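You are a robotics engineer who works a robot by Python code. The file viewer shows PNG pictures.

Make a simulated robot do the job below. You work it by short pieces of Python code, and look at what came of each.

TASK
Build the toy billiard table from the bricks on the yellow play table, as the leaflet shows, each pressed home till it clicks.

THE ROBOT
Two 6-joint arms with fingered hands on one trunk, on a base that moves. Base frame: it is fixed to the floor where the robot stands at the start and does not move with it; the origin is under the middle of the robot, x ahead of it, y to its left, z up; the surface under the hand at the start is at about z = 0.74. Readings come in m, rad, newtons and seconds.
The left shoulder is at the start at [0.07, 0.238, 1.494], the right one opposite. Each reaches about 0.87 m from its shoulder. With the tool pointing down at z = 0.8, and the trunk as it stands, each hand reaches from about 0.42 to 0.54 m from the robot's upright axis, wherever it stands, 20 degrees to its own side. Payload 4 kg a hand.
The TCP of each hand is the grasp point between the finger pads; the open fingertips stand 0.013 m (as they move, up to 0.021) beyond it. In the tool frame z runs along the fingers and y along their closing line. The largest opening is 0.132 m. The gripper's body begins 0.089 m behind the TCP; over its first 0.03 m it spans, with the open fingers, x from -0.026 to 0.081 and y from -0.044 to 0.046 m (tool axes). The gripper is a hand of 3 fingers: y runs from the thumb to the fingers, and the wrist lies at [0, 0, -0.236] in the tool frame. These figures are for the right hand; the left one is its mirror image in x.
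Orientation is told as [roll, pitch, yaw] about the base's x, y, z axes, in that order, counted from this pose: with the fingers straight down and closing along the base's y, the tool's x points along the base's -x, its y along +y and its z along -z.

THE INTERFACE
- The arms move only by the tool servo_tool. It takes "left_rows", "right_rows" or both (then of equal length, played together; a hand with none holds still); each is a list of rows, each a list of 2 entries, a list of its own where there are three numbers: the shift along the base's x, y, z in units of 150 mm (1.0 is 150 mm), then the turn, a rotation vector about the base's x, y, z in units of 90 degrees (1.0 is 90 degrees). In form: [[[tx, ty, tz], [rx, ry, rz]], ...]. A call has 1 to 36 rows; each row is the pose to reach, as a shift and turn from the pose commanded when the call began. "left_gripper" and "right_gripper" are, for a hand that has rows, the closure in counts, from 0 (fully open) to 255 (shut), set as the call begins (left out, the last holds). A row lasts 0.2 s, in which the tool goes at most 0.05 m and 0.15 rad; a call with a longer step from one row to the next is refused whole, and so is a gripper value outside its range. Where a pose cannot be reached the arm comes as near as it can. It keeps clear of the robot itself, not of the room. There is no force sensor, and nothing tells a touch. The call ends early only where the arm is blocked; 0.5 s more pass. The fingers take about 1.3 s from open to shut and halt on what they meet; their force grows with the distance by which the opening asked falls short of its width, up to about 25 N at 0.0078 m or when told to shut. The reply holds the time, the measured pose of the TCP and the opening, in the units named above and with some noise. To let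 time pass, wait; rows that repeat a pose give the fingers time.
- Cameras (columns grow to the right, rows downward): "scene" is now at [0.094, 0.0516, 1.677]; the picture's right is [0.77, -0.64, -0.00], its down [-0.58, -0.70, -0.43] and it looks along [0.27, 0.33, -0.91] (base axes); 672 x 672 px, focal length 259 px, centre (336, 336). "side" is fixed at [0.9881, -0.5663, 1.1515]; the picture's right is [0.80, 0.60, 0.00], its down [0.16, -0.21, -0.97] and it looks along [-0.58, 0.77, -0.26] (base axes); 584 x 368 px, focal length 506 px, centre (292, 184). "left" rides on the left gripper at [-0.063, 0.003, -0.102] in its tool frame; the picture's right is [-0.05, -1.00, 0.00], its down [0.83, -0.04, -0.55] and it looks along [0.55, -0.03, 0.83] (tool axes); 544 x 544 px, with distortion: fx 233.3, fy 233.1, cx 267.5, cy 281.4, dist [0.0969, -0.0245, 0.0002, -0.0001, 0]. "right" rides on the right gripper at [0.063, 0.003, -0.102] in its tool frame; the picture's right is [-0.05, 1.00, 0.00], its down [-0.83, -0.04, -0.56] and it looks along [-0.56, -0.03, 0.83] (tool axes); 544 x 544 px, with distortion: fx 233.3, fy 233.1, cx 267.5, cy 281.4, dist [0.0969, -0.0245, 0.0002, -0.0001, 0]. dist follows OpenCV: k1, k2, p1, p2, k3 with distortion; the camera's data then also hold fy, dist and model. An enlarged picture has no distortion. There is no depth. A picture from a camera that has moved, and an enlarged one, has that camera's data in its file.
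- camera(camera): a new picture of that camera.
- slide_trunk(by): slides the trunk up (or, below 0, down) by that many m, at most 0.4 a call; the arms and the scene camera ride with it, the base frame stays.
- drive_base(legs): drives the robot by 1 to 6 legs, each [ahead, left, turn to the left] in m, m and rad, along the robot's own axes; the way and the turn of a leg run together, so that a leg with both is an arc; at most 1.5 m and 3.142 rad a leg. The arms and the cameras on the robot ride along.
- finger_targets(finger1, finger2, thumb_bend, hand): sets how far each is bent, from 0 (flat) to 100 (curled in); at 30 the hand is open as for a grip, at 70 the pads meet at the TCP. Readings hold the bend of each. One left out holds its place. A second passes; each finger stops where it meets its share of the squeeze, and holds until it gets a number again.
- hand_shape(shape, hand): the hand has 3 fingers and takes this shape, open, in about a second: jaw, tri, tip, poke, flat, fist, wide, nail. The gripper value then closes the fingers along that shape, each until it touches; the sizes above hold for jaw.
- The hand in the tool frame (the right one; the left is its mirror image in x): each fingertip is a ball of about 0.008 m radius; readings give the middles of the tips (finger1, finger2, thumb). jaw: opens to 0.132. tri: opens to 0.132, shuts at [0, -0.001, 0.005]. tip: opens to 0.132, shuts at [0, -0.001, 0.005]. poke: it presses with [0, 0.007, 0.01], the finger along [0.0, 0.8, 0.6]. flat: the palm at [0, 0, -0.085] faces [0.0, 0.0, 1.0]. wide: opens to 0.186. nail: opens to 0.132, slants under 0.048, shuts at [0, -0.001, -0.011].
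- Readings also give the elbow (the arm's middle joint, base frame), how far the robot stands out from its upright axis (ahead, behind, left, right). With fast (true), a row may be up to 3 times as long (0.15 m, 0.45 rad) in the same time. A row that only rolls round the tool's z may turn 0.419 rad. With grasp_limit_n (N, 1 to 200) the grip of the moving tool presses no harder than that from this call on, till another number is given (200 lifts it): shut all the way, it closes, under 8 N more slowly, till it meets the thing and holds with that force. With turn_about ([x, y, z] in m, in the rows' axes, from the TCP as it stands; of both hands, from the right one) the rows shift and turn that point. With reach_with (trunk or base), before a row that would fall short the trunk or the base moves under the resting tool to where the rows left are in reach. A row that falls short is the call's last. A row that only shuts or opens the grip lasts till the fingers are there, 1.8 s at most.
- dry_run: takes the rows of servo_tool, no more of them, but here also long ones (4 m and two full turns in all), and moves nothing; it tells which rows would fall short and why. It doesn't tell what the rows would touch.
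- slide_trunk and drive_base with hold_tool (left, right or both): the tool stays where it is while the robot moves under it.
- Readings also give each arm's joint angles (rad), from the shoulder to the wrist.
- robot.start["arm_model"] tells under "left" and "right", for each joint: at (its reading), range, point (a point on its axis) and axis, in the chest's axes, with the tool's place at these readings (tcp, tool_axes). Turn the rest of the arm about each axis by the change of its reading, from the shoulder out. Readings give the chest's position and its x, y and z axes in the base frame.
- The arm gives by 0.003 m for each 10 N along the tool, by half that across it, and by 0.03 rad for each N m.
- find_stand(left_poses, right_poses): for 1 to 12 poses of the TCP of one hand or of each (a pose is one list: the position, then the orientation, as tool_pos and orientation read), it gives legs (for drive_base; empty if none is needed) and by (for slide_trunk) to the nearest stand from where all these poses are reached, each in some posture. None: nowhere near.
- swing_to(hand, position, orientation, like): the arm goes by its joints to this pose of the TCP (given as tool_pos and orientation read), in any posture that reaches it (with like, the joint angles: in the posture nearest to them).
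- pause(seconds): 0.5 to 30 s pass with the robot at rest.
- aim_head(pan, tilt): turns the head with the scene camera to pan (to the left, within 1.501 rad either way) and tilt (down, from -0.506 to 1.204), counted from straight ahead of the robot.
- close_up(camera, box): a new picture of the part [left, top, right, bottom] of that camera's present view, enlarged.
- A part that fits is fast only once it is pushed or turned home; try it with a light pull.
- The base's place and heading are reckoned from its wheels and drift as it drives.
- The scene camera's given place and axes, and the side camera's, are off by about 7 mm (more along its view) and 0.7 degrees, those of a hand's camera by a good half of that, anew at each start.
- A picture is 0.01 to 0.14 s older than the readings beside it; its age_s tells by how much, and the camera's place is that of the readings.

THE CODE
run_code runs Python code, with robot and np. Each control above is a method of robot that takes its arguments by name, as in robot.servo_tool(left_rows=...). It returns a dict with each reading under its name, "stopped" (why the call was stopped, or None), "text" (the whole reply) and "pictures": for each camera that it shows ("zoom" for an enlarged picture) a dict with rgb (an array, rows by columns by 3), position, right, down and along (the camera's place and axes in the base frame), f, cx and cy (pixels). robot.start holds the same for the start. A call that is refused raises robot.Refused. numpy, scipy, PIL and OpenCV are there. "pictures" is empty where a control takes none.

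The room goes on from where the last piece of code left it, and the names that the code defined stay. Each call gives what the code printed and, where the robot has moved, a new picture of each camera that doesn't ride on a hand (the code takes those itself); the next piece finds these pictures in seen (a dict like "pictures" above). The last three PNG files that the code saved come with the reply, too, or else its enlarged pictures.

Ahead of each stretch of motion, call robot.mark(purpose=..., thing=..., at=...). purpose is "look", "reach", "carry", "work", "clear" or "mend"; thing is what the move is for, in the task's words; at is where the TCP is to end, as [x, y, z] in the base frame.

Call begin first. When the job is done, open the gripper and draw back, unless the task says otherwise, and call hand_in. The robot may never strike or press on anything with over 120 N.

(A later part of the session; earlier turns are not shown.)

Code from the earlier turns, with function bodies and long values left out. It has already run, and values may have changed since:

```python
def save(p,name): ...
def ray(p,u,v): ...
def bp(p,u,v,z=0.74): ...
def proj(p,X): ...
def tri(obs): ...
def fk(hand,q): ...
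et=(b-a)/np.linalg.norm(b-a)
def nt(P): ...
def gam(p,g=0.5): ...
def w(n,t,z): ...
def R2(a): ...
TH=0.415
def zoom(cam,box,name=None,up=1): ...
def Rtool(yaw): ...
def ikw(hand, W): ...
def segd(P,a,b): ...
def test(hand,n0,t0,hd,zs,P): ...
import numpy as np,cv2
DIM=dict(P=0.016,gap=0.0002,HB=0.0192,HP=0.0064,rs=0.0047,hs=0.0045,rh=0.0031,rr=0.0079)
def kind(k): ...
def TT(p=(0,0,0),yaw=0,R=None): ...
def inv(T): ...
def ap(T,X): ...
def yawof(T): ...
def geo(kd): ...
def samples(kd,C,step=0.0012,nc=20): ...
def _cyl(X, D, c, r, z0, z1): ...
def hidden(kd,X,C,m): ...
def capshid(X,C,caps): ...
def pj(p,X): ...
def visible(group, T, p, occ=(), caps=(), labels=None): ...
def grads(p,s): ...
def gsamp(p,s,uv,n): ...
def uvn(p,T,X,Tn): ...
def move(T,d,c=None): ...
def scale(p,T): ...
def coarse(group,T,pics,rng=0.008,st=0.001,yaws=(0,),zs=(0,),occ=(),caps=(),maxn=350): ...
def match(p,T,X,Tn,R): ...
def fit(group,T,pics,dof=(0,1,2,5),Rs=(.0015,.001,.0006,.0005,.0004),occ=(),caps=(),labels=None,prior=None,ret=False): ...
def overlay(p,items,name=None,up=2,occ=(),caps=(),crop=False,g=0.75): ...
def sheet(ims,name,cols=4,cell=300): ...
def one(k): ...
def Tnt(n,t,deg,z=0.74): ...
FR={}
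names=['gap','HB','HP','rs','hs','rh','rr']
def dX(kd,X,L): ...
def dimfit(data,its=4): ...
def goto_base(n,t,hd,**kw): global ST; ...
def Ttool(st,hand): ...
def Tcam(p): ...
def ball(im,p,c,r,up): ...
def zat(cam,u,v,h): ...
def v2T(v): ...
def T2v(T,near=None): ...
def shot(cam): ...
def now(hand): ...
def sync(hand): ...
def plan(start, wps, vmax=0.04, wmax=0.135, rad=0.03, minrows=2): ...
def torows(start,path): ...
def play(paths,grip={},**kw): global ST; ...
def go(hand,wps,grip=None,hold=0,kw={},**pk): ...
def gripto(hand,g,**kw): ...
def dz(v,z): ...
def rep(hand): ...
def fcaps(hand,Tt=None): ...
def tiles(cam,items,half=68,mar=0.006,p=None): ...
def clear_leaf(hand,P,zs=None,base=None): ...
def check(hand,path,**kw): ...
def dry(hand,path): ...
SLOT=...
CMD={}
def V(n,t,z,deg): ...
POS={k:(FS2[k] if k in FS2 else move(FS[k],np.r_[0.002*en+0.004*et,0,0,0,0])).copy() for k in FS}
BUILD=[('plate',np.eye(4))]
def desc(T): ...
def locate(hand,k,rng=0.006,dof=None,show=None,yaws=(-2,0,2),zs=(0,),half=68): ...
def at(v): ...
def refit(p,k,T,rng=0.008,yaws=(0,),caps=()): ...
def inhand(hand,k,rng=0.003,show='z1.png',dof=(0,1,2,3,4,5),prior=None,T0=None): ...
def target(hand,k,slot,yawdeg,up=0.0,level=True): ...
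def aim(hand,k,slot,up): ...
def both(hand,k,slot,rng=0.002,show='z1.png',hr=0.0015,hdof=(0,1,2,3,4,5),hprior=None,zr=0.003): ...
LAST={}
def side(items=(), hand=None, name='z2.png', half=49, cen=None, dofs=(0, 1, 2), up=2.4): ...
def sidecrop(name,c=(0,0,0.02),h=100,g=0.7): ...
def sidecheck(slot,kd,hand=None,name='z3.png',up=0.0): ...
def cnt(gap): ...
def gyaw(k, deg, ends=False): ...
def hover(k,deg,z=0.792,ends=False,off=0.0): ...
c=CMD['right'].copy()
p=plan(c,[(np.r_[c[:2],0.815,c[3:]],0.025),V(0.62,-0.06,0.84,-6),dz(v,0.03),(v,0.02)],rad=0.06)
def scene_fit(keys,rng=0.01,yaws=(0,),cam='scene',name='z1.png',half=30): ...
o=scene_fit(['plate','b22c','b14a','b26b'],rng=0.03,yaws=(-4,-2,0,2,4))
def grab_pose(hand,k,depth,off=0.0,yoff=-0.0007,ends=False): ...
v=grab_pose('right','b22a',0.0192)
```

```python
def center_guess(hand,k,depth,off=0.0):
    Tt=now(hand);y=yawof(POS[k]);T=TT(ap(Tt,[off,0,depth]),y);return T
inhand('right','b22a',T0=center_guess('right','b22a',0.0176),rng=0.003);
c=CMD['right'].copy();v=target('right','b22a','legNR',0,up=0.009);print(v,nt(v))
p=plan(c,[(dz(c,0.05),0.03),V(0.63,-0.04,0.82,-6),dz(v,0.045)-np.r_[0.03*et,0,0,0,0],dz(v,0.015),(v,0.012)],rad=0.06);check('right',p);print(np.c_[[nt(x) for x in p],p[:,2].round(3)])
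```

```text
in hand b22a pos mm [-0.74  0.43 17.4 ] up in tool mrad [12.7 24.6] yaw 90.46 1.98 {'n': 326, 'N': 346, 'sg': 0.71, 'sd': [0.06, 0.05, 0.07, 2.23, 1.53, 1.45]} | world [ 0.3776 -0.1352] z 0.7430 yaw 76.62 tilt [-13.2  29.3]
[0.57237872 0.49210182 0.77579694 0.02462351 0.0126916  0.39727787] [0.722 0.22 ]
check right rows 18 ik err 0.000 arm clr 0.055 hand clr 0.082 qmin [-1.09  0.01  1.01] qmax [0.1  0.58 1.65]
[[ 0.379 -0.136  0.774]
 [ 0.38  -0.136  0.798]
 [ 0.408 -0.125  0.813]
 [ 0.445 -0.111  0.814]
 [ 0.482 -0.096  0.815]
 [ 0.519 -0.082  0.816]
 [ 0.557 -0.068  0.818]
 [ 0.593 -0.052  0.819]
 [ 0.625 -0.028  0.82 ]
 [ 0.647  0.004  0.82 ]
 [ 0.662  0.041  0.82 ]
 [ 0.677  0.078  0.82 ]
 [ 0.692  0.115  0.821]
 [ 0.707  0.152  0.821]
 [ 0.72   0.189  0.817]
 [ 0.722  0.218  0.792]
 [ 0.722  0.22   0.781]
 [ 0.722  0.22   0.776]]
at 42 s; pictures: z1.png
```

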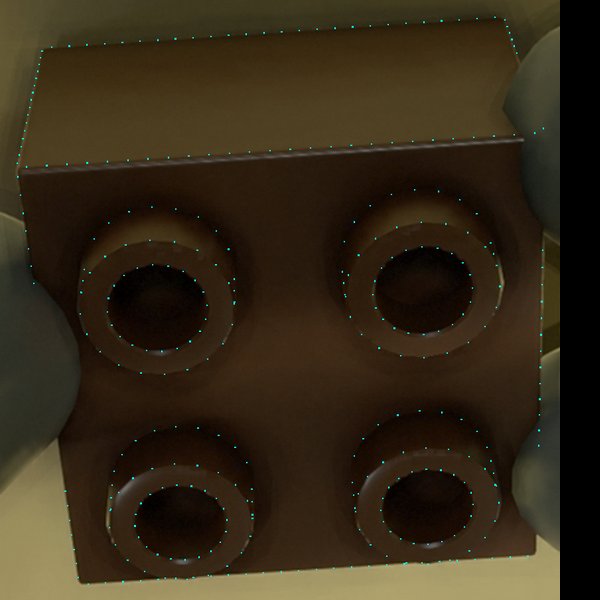

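```python
robot.mark(purpose="carry",thing="brown 2x2 brick",at=at(dz(v,-0.009)))
play({'right':np.vstack([p,p[-1:]])})
E=both('right','b22a','legNR',rng=0.005,show=None)
ST=robot.pause(seconds=0.6)
E=both('right','b22a','legNR',rng=0.004)
```

```text
plate [0.7548 0.2679] z 0.7440 yaw 89.85 tilt [-7.1  1.1] moved [-0.09 -0.49  1.  ] 2351 2432 0.76 | held [-0.73  0.45 17.27] slip [ 0.01  0.02 -0.13] 325 337 0.97 [0.08, 0.06, 0.1, 2.79, 2.2, 1.83]
  >>> part in slot frame: xyz mm [1.27 2.14 8.49] yaw -0.77 tilt mrad [  3.5 -15.3]  tool meas-cmd [-2.29 -0.28  0.16 -1.   -1.49 -9.9 ]
plate [0.7547 0.2678] z 0.7438 yaw 89.86 tilt [-6.5  1.1] moved [-0.03 -0.21 -0.18] 2343 2426 0.78 | held [-0.69  0.39 17.2 ] slip [ 0.04 -0.06 -0.07] 328 337 1.0 [0.08, 0.06, 0.1, 2.94, 2.28, 1.88]
  >>> part in slot frame: xyz mm [1.77 2.32 8.94] yaw -0.85 tilt mrad [  5.9 -14.3]  tool meas-cmd [ -2.66  -0.04   0.38  -0.62  -1.84 -10.1 ]
at 47 s; pictures: scene, side, z1.png
```

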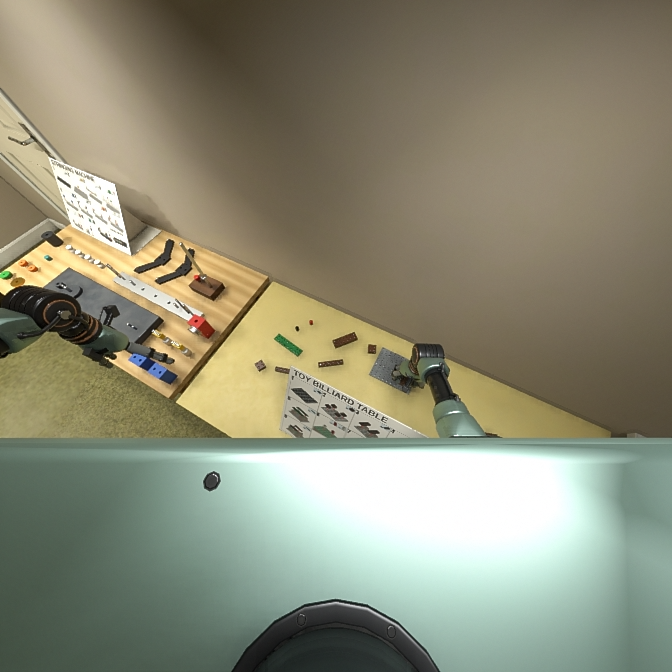

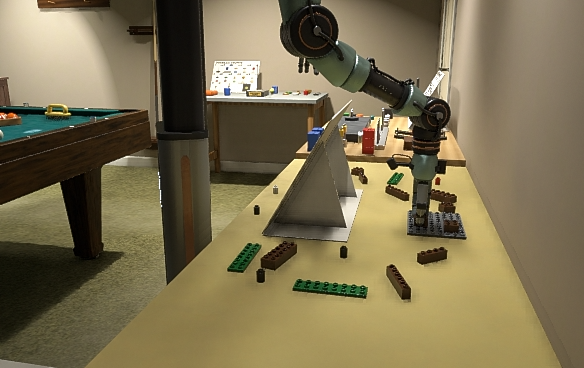

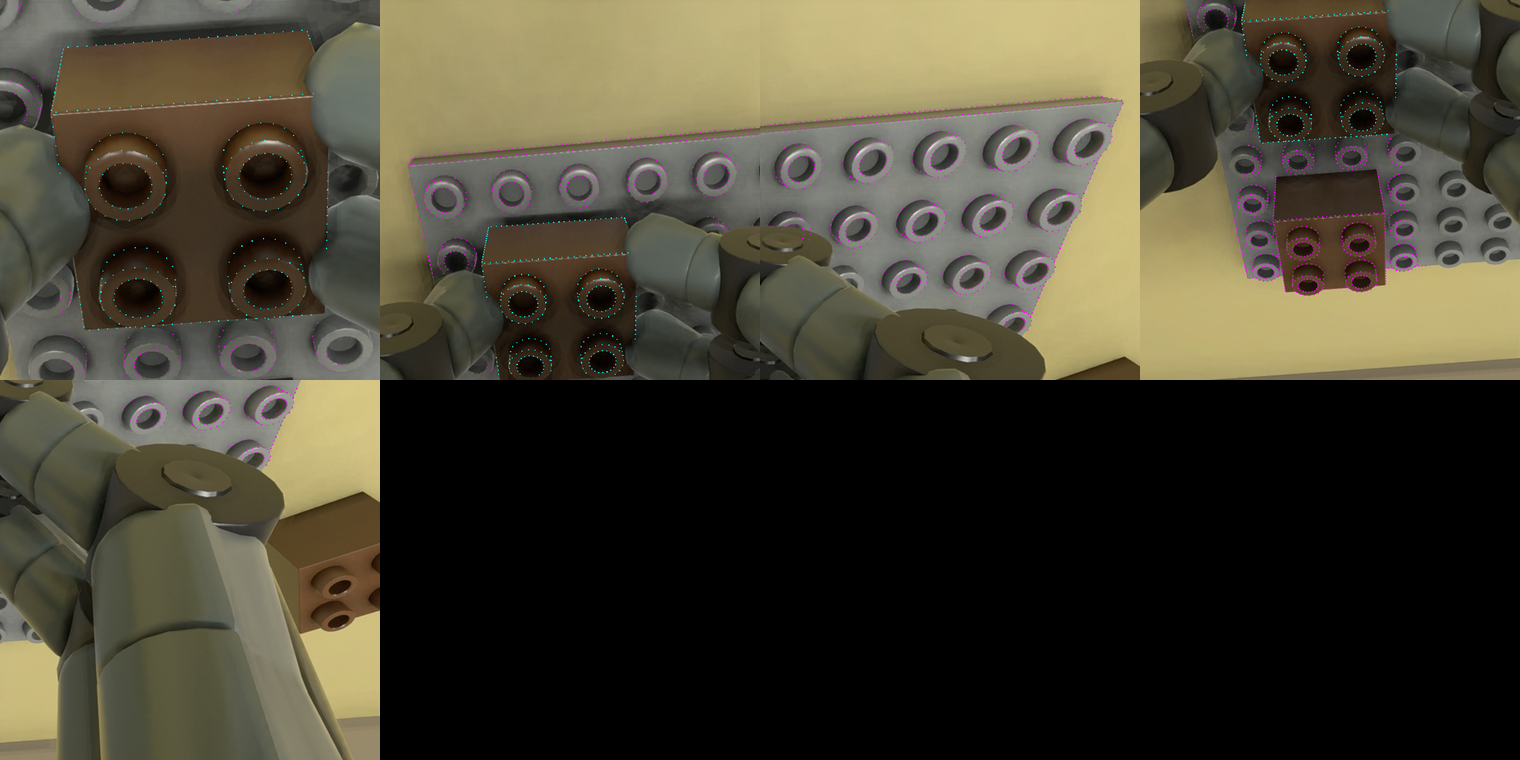

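```python
def resid_report(g,T,ps,caps,occ=()):
    T,info=fit(g,T,ps,dof=range(6),caps=caps,occ=occ,Rs=(.0005,.0005),ret=True)
    A=np.zeros((7,7));B=np.zeros(7);Jps=[];Jds=[];rs=[];Ws=[]
    for p,X,q,n,wt,L in info['M']:
        f=lambda T,X:((pj(p,ap(T,X))-q)*n).sum(1);r=f(T,X);Ws.append(wt/(1+(r/1.2)**2));rs.append(r)
        Jps.append(np.stack([(f(move(T,np.eye(6)[j]*1e-5),X)-r)/1e-5 for j in range(6)],1));D=dX(g[0][0],X,L);Jds.append(np.stack([(f(T,X+1e-5*D[n_])-r)/1e-5 for n_ in names],1))
    J=np.c_[np.vstack(Jps),np.vstack(Jds)];r=np.concatenate(rs);W=np.concatenate(Ws);A=J.T@(W[:,None]*J)+np.diag([0]*6+[1e4]*7);x=-np.linalg.solve(A,J.T@(W*r))
    print('pose',(x[:6]*1e3).round(2),{n_:round(float(DIM[n_]+v)*1e3,2) for n_,v in zip(names,x[6:])},'sd',(0.7*np.sqrt(np.diag(np.linalg.inv(A)))[6:]*1e3).round(2))
resid_report(one('b22a'),LAST['Th'],LAST['ph'],LAST['caps'])
resid_report(one('plate'),LAST['Tb'],LAST['pb'],LAST['caps'],occ=[('b22',LAST['Th']),('b22',LAST['Tb']@SLOT['legFR'])])
Tl=LAST['Tb']@SLOT['legFR'];pl_=tiles('right',[(one('b22'),Tl)],mar=.002)
resid_report(one('b22a'),Tl,pl_,LAST['caps'])
for dof in [(2,),(0,1,2),range(6)]:
    T_,i=fit(one('b22'),Tl,pl_,dof=dof,caps=LAST['caps']);E_=inv(Tl)@T_;print((E_[:3,3]*1e3).round(2),(E_[:2,2]*1e3).round(1),i)
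```

```text
pose [-0.53 -0.23  1.17 -3.31  6.82 -0.42] {'gap': 0.55, 'HB': 18.82, 'HP': 6.4, 'rs': 4.65, 'hs': 4.17, 'rh': 2.98, 'rr': 7.82} sd [0.03 0.08 7.   0.01 0.03 0.01 7.  ]
pose [-0.07 -0.07  0.33 -0.55 -0.18 -0.28] {'gap': 0.55, 'HB': 19.2, 'HP': 6.3, 'rs': 4.62, 'hs': 4.15, 'rh': 2.94, 'rr': 7.82} sd [0.02 7.   0.07 0.01 0.02 0.01 7.  ]
pose [-1.08 -0.43  1.28 -0.82  3.19  0.18] {'gap': 0.54, 'HB': 18.89, 'HP': 6.4, 'rs': 4.64, 'hs': 4.2, 'rh': 2.93, 'rr': 7.82} sd [0.04 0.05 7.   0.01 0.02 0.01 7.  ]
[-0.   -0.    0.11] [0. 0.] {'n': 350, 'N': 370, 'sg': 1.09, 'sd': [0.0, 0.0, 0.03, 0.0, 0.0, 0.0]}
[-0.05 -1.2  -0.87] [0. 0.] {'n': 361, 'N': 370, 'sg': 0.68, 'sd': [0.1, 0.04, 0.09, 0.0, 0.0, 0.0]}
[-0.08 -1.42 -0.96] [1.8 4.8] {'n': 360, 'N': 370, 'sg': 0.67, 'sd': [0.12, 0.06, 0.09, 2.08, 1.81, 1.7]}
at 47 s; pictures: 344_zoom.png
```

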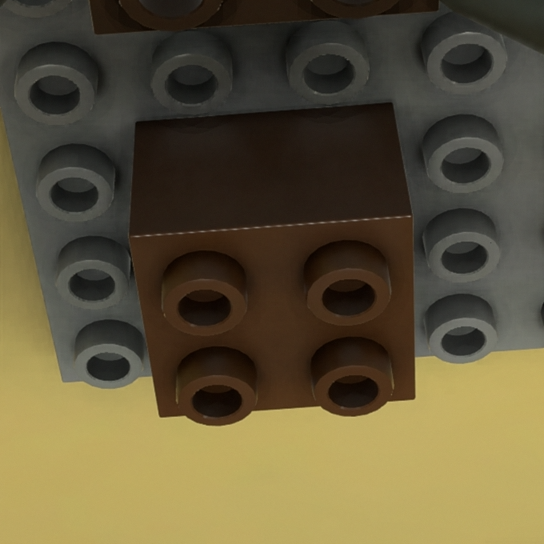

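```python
lib=open('lib.py').read()
lib=lib.replace("if f[i]:line([*p,0],[*q,0],1)","if f[i]:line([*p,ZB],[*q,ZB],1)").replace("circ((0,0),0,r,1,48,True)","circ((0,0),ZB,r,1,48,True)")
lib=lib.replace("DIM=dict(P=0.016,gap=0.0002,HB=0.0192,HP=0.0064,rs=0.0047,hs=0.0045,rh=0.0031,rr=0.0079)","ZB=0.0003\nDIM=dict(P=0.016,gap=0.00055,HB=0.0192,HP=0.0064,rs=0.00463,hs=0.00417,rh=0.00295,rr=0.00775)")
open('lib.py','w').write(lib);exec(lib)
E=both('right','b22a','legNR',rng=0.001,zr=0.001)
Tb,i=fit(one('plate'),LAST['Tb'],LAST['pb'],dof=range(6),caps=LAST['caps'],occ=[('b22',LAST['Th']),('b22',LAST['Tb']@SLOT['legFR'])]);print(i)
Tl=Tb@SLOT['legFR']
for dof in [(2,),(0,1,2),range(6)]:
    T_,i=fit(one('b22'),Tl,pl_,dof=dof,caps=LAST['caps']);E_=inv(Tl)@T_;print((E_[:3,3]*1e3).round(2),(E_[:2,2]*1e3).round(1),i)
```

```text
plate [0.7546 0.2677] z 0.7440 yaw 89.84 tilt [-6.2  1.5] moved [-0.1  -0.1   0.23] 2363 2452 0.39 | held [-0.09  0.4  16.4 ] slip [ 0.6   0.01 -0.8 ] 331 338 0.74 [0.06, 0.05, 0.07, 2.27, 1.69, 1.42]
  >>> part in slot frame: xyz mm [1.81 2.76 9.5 ] yaw -0.83 tilt mrad [  5.2 -21.7]  tool meas-cmd [ -2.66  -0.04   0.38  -0.62  -1.84 -10.1 ]
{'n': 2024, 'N': 2104, 'sg': 0.36, 'sd': [0.01, 0.01, 0.01, 0.28, 0.24, 0.11]}
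[-0.  -0.   0.1] [-0. -0.] {'n': 362, 'N': 370, 'sg': 0.4, 'sd': [0.0, 0.0, 0.01, 0.0, 0.0, 0.0]}
[ 0.02 -0.26 -0.13] [-0. -0.] {'n': 362, 'N': 370, 'sg': 0.35, 'sd': [0.05, 0.02, 0.05, 0.0, 0.0, 0.0]}
[ 0.01 -0.33 -0.15] [0.7 1.8] {'n': 362, 'N': 370, 'sg': 0.35, 'sd': [0.06, 0.03, 0.05, 1.09, 0.92, 0.93]}
at 47 s; pictures: z1.png
```

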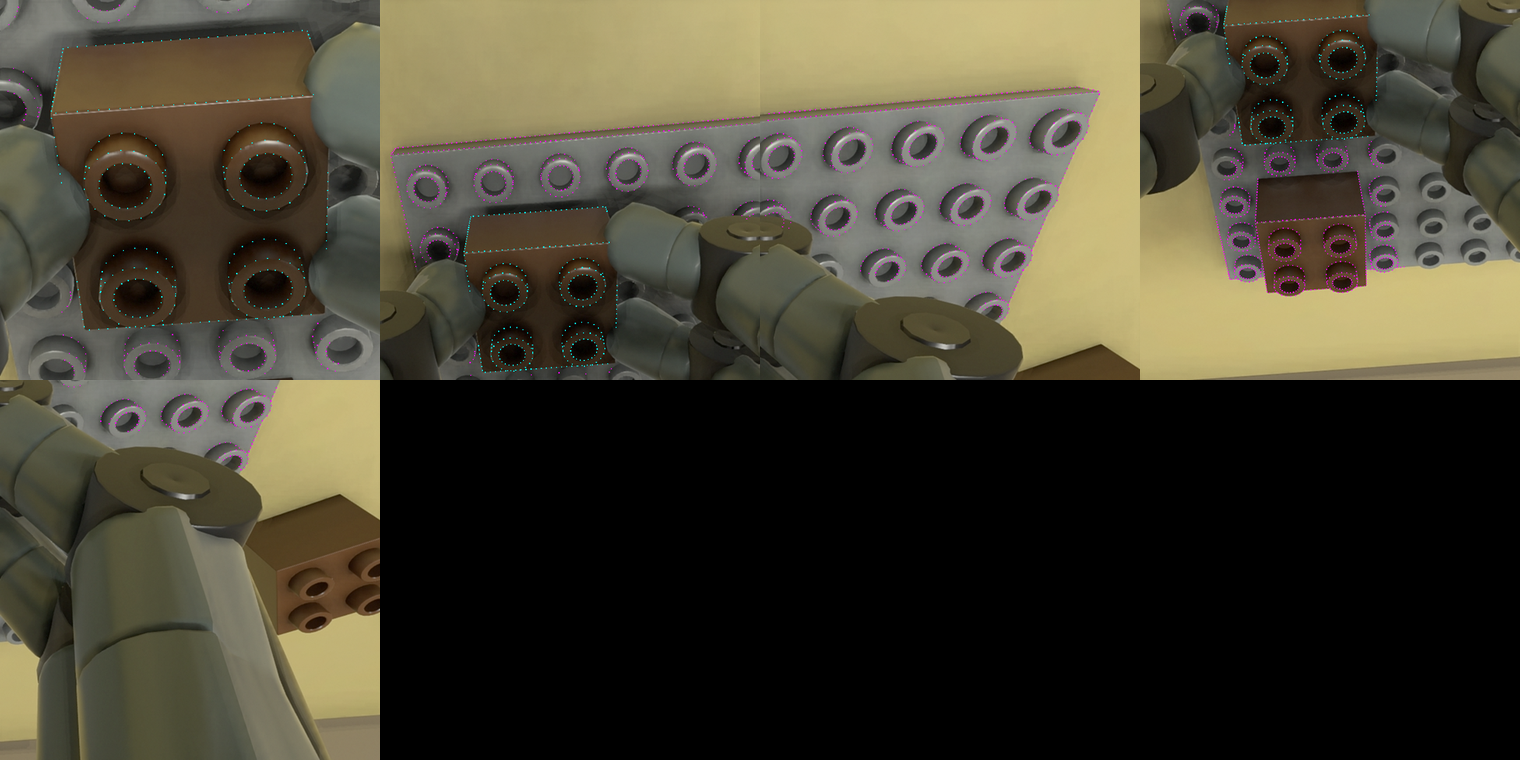

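```python
v=aim('right','b22a','legNR',0.0055);print((v-CMD['right'])*1e3)
robot.mark(purpose="carry",thing="brown 2x2 brick",at=at(dz(v,-0.0055)))
go('right',[(v,0.004)],hold=2)
E=both('right','b22a','legNR',rng=0.003,show=None)
```

```text
[  3.00133522  -0.76600679  -3.98186143   5.69469669 -21.54967264
  14.56952889]
plate [0.7548 0.2682] z 0.7444 yaw 89.84 tilt [-6.9  1.3] moved [0.06 0.52 0.39] 2385 2491 0.4 | held [-0.09  0.42 16.41] slip [0.   0.02 0.01] 329 338 0.71 [0.06, 0.05, 0.07, 2.24, 1.65, 1.41]
  >>> part in slot frame: xyz mm [-0.39 -0.95  4.69] yaw 0.15 tilt mrad [-3.9 -1.2]  tool meas-cmd [-1.55  0.43 -0.07  2.07 -2.05 -8.05]
at 48 s; pictures: scene, side, 358_zoom.png, 359_zoom.png, 360_zoom.png
```

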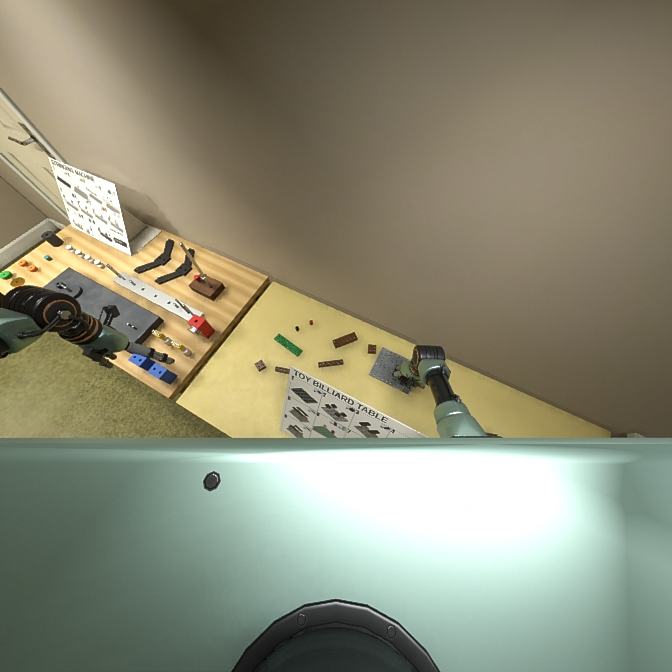

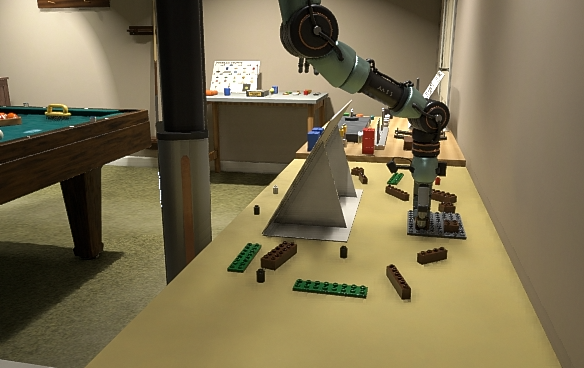

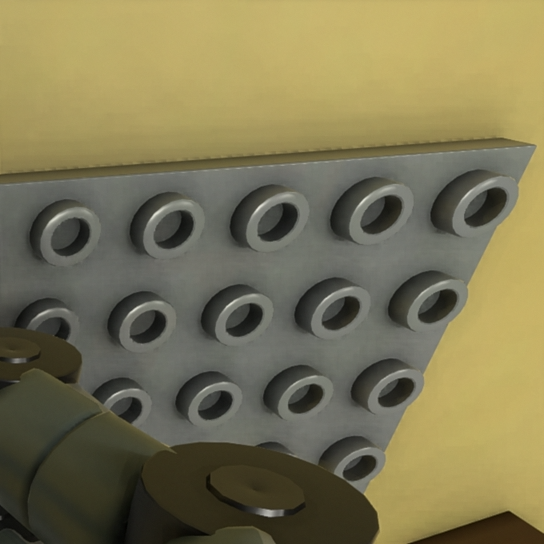

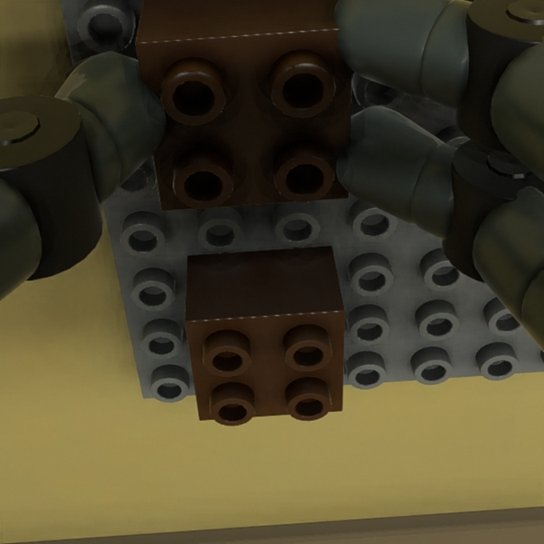

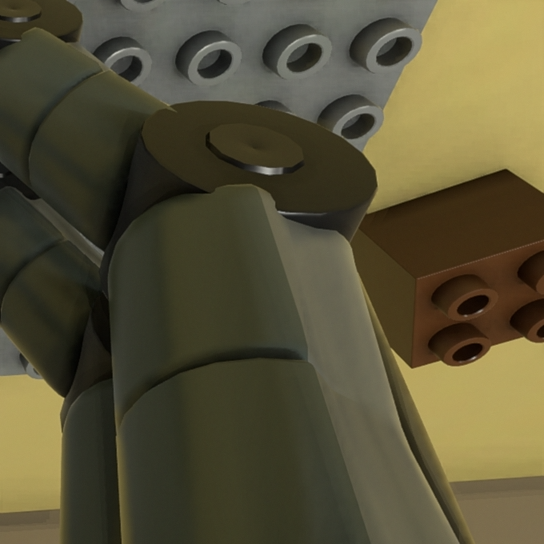

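```python
def aimg(hand,k,slot,up,gain=0.8):
    v=aim(hand,k,slot,up);c=CMD[hand];o=c+gain*(v-c);o[2]=v[2];return o
def lower(hand,k,slot,up=0.0012,gain=0.8,**kw):
    v=aimg(hand,k,slot,up,gain);z0=LAST['E'][2,3];mid=dz(v,max(0,min(z0,0.0052)-up))
    go(hand,[(mid,0.003),(v,0.0025)],hold=2,rad=0.0005)
    return both(hand,k,slot,**kw)
E=lower('right','b22a','legNR',rng=0.003)
```

```text
plate [0.7544 0.2675] z 0.7442 yaw 89.76 tilt [-5.6  2. ] moved [-0.11 -0.82 -0.2 ] 2388 2495 0.38 | held [ 0.19  0.43 15.94] slip [ 0.28  0.01 -0.47] 332 340 0.67 [0.05, 0.05, 0.07, 2.1, 1.58, 1.34]
  >>> part in slot frame: xyz mm [-0.51 -1.08  4.15] yaw 0.26 tilt mrad [ -1.3 -11. ]  tool meas-cmd [-0.56 -0.21  2.3  -3.91 -3.86 -7.08]
at 49 s; pictures: scene, side, z1.png
```

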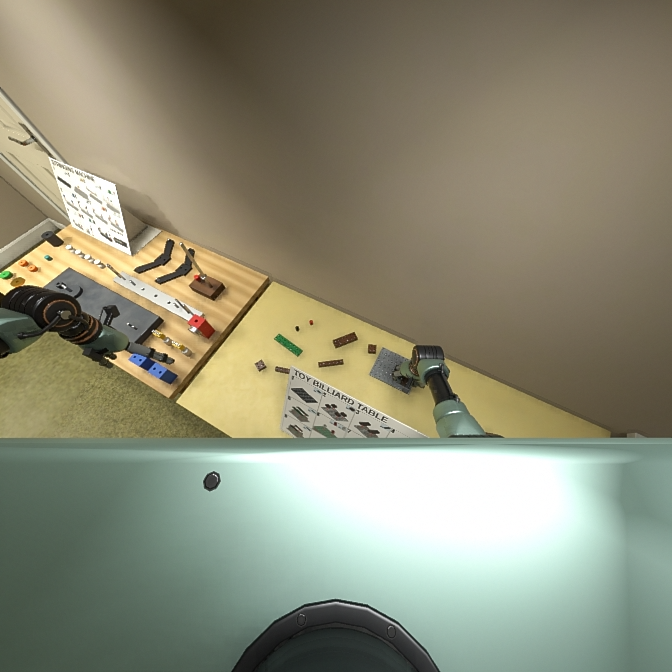

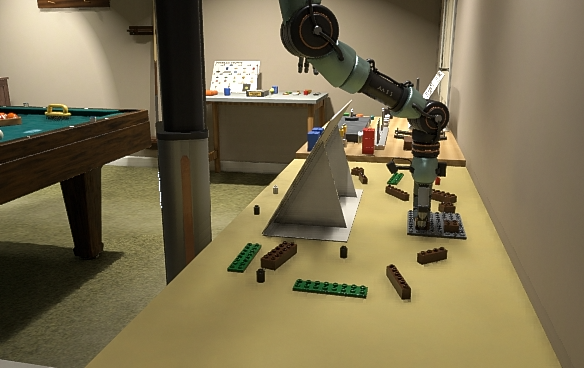

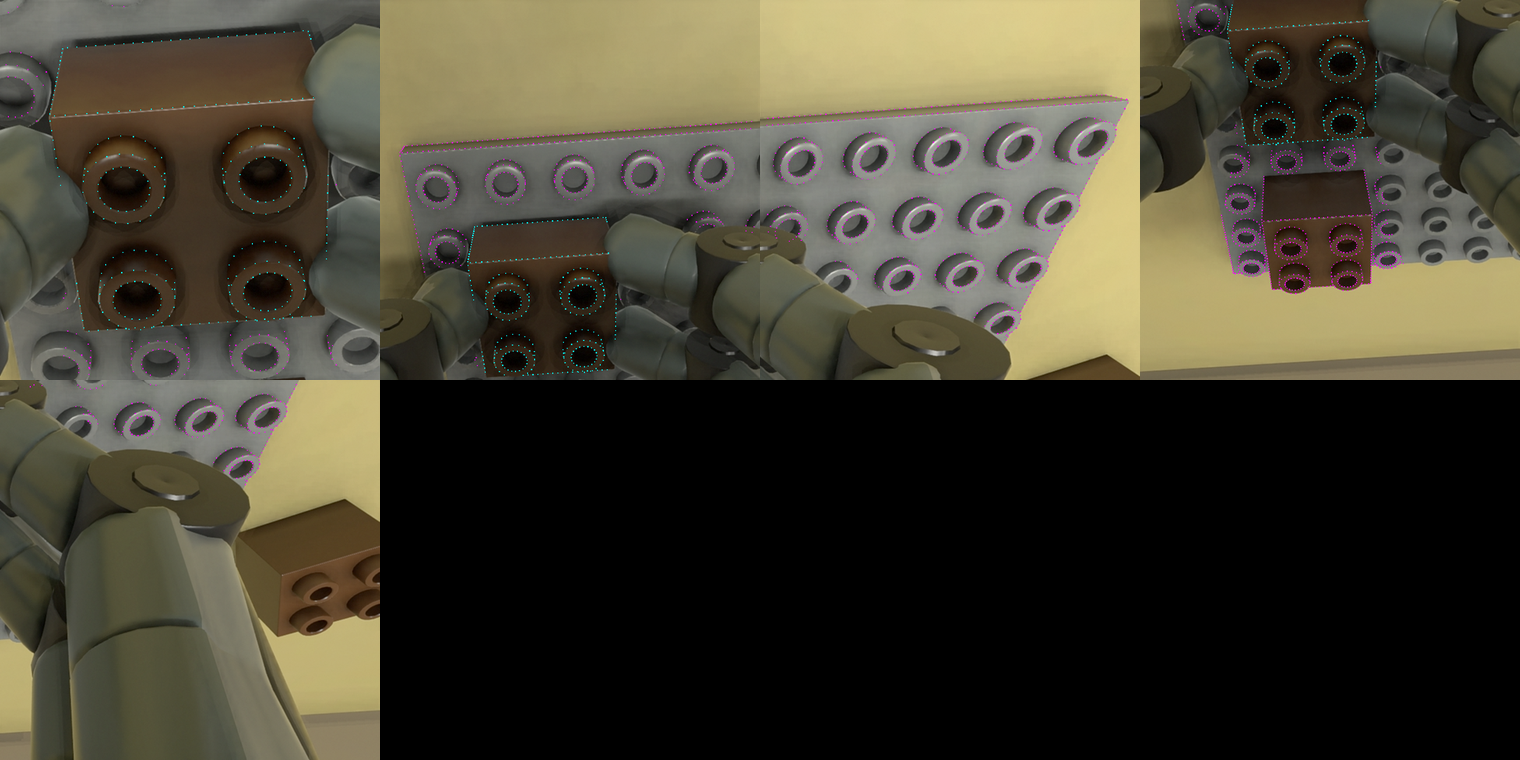

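```python
v=dz(CMD['right'],0.0045)
robot.mark(purpose="mend",thing="brown 2x2 brick",at=at(v))
go('right',[(v,0.004)],hold=2)
E=both('right','b22a','legNR',rng=0.003)
```

```text
plate [0.7547 0.2679] z 0.7439 yaw 89.86 tilt [-8.   2.1] moved [ 0.08  0.51 -0.39] 2368 2472 0.38 | held [-1.000e-02  3.900e-01  1.636e+01] slip [-0.21 -0.04  0.42] 328 340 0.67 [0.06, 0.05, 0.07, 2.14, 1.57, 1.35]
  >>> part in slot frame: xyz mm [-0.24  0.11  5.53] yaw 0.13 tilt mrad [-1.2 -2.7]  tool meas-cmd [-1.86 -0.02 -0.86 -4.71 -5.97 -5.72]
at 50 s; pictures: scene, side, z1.png
```

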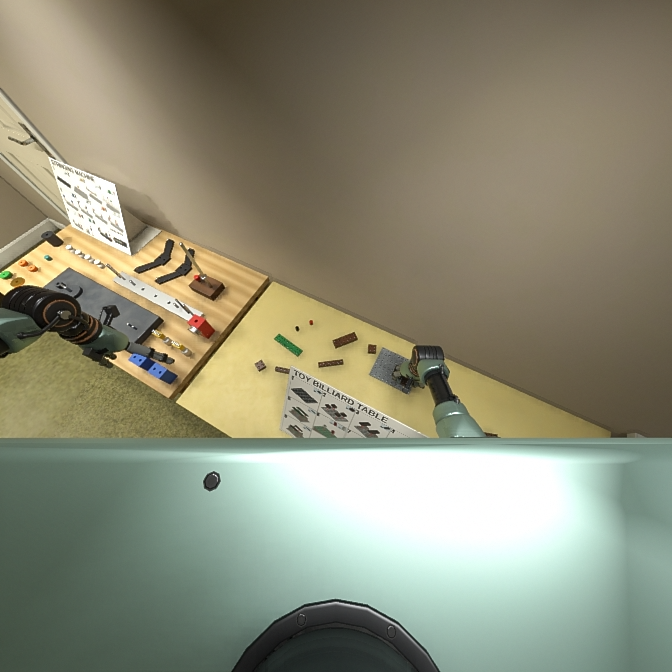

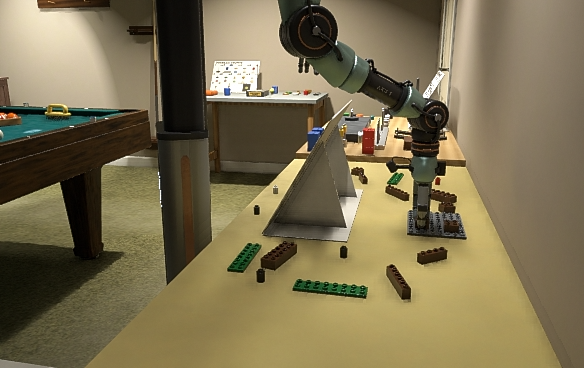

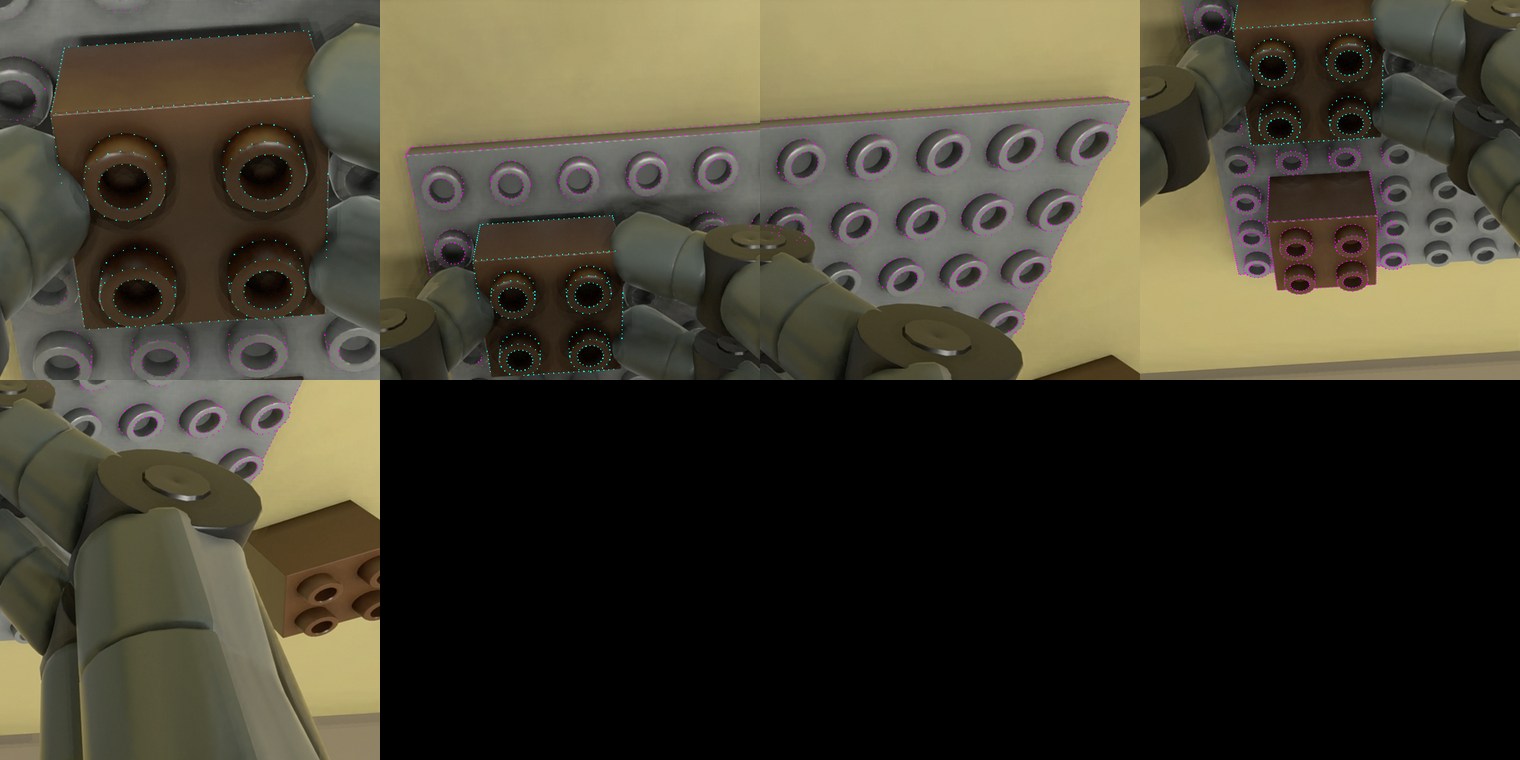

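```python
v=dz(CMD['right'],-0.0043);v[:2]+=0.0002*et
robot.mark(purpose="carry",thing="brown 2x2 brick",at=at(v))
go('right',[(v,0.0015)],hold=1)
E=both('right','b22a','legNR',rng=0.003)
ZC=0.0012  # commanded height over the seat
def press(hand,k,slot,to,thing,speed=0.003,**kw):
    global ZC
    v=dz(CMD[hand],to-ZC);robot.mark(purpose="work",thing=thing,at=at(v));go(hand,[(v,speed)],hold=1);ZC=to
    return both(hand,k,slot,**{**dict(rng=0.003),**kw})
def seat(k,slot):
    Tl=LAST['Tb']@SLOT[slot];E=LAST['E'];a=np.round(yawof(E)/(np.pi/2))*np.pi/2;T0=Tl@TT([0,0,max(0,E[2,3])],a);rd=kind(k)=='r'
    T_,i=fit(one(k),T0,LAST['ph'],dof=(2,) if rd else (2,3,4),caps=LAST['caps'],Rs=(.0012,.0008,.0005,.0004));E_=inv(Tl)@T_
    print('  seat: z %.2f mm'%(E_[2,3]*1e3),'tilt',(E_[:2,2]*1e3).round(1),i['n'],i['sg']);return E_
if E[2,3]<0.0036:
    E=press('right','b22a','legNR',-0.009,"brown 2x2 brick");seat('b22a','legNR');rep('right')
```

```text
plate [0.7531 0.2667] z 0.7436 yaw 90.12 tilt [-6.2  1.7] moved [-1.02 -1.7  -0.21] 2391 2494 0.38 | held [ 0.26  0.13 16.17] slip [ 0.28 -0.26 -0.19] 340 348 0.73 [0.06, 0.05, 0.07, 2.23, 1.65, 1.42]
  >>> part in slot frame: xyz mm [ 0.13 -0.03  3.06] yaw -0.06 tilt mrad [-14.  -14.8]  tool meas-cmd [-2.36 -1.17  0.62 -4.87 -4.08 -5.44]
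plate [0.7554 0.2665] z 0.7437 yaw 90.03 tilt [-6.3  1.7] moved [2.24 0.71 0.07] 2254 2348 0.4 | held [ 0.24  0.07 14.85] slip [-0.02 -0.06 -1.32] 331 341 0.76 [0.06, 0.05, 0.07, 2.42, 1.77, 1.59]
  >>> part in slot frame: xyz mm [ 0.08 -0.05 -0.04] yaw -0.11 tilt mrad [-0.4 -3. ]  tool meas-cmd [-0.17 -0.47  6.47 -1.05 -6.41 -6.31]
  seat: z 0.00 mm tilt [ 2.8 -4.3] 329 0.86
right nt [0.723 0.218] z 0.7648 yaw -0.7 meas-cmd mm [-0.17 -0.47  6.47] mrad [-1.1 -6.4 -6.3] gap 0.0286 tips [[0.0117, 0.0223, 0.0052], [-0.0121, 0.0215, 0.0046], [-0.0004, -0.0199, 0.0026]] q [0.098, 0.021, 0.0, 0.974, 0.044, -1.047, -1.094] zs 1.4932
at 53 s; pictures: scene, side, z1.png
```

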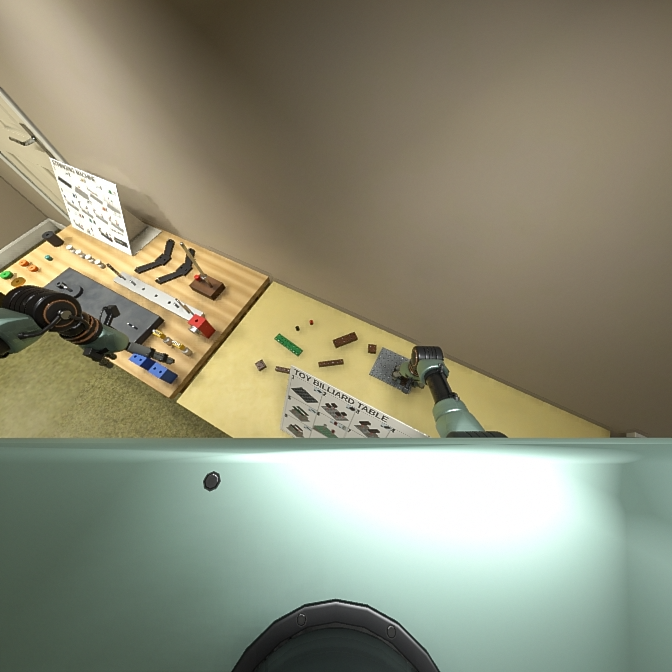

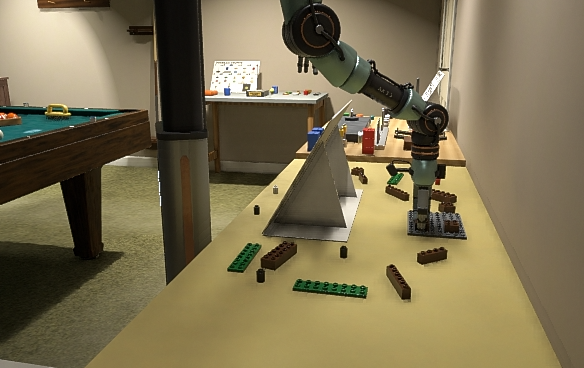

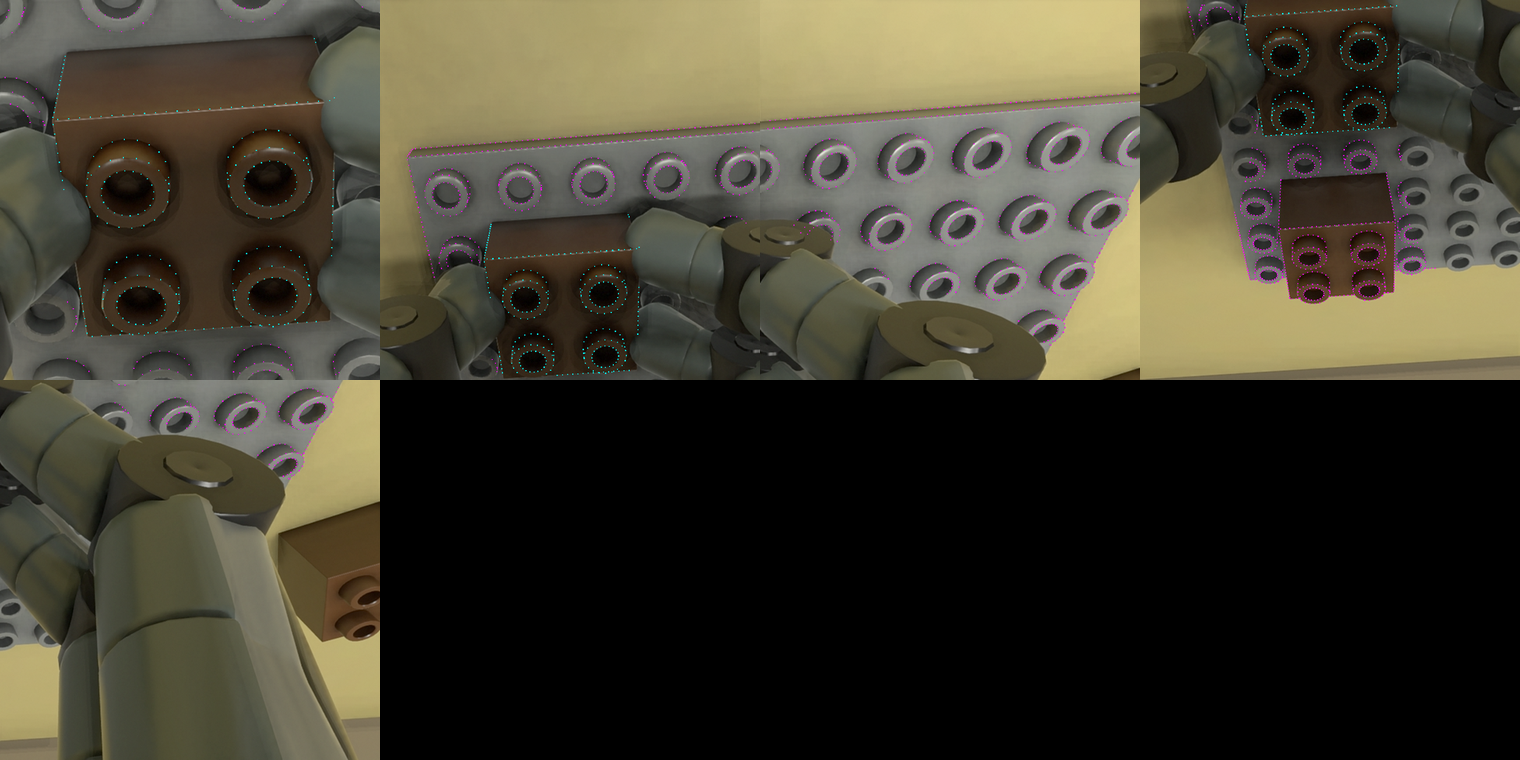

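```python
def pull(hand,k,slot,thing,to=0.0018,**kw):
    E=press(hand,k,slot,to,thing,speed=0.005,**kw);return seat(k,slot)
E=pull('right','b22a','legNR',"brown 2x2 brick")
def letgo(hand,k,slot,gap,thing):
    global ZC
    v=dz(CMD[hand],-ZC);robot.mark(purpose="clear",thing=thing,at=at(v));go(hand,[(v,0.004)],grip=cnt(gap));ZC=0
    BUILD.append((kind(k),SLOT[slot]));DONE[k]=slot
DONE={'b22b':'legFR'}
if E[2,3]<0.00025: letgo('right','b22a','legNR',0.048,"brown 2x2 brick");rep('right')
print(ST['left_joint angles'],ST['left_tool_pos'])
```

```text
plate [0.7547 0.2665] z 0.7445 yaw 89.96 tilt [3.3 9.2] moved [-0.63 -0.25  0.79] 2304 2415 0.42 | held [ 0.19  0.3  16.  ] slip [-0.06  0.23  1.15] 329 343 0.79 [0.06, 0.06, 0.08, 2.47, 1.8, 1.61]
  >>> part in slot frame: xyz mm [ 0.06 -0.04 -0.01] yaw -0.13 tilt mrad [ 0.2 -3.2]  tool meas-cmd [-0.77 -0.93 -1.7   0.21 -3.88 -5.97]
  seat: z 0.03 mm tilt [ 2.6 -3.6] 329 0.92
right nt [0.723 0.219] z 0.7667 yaw -0.7 meas-cmd mm [-1.19  0.02 -0.62] mrad [ 0.1 -3.6 -6.3] gap 0.0488 tips [[0.0117, 0.0333, 0.0053], [-0.0115, 0.0316, 0.0055], [-0.0004, -0.0326, 0.004]] q [0.082, 0.021, 0.0, 1.005, 0.045, -1.063, -1.094] zs 1.4944
[-0.431, 1.389, 0.0, 1.834, -1.861, 1.203, -1.293] [-0.033, 0.9227, 1.0693]
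at 56 s; pictures: scene, side, z1.png
```

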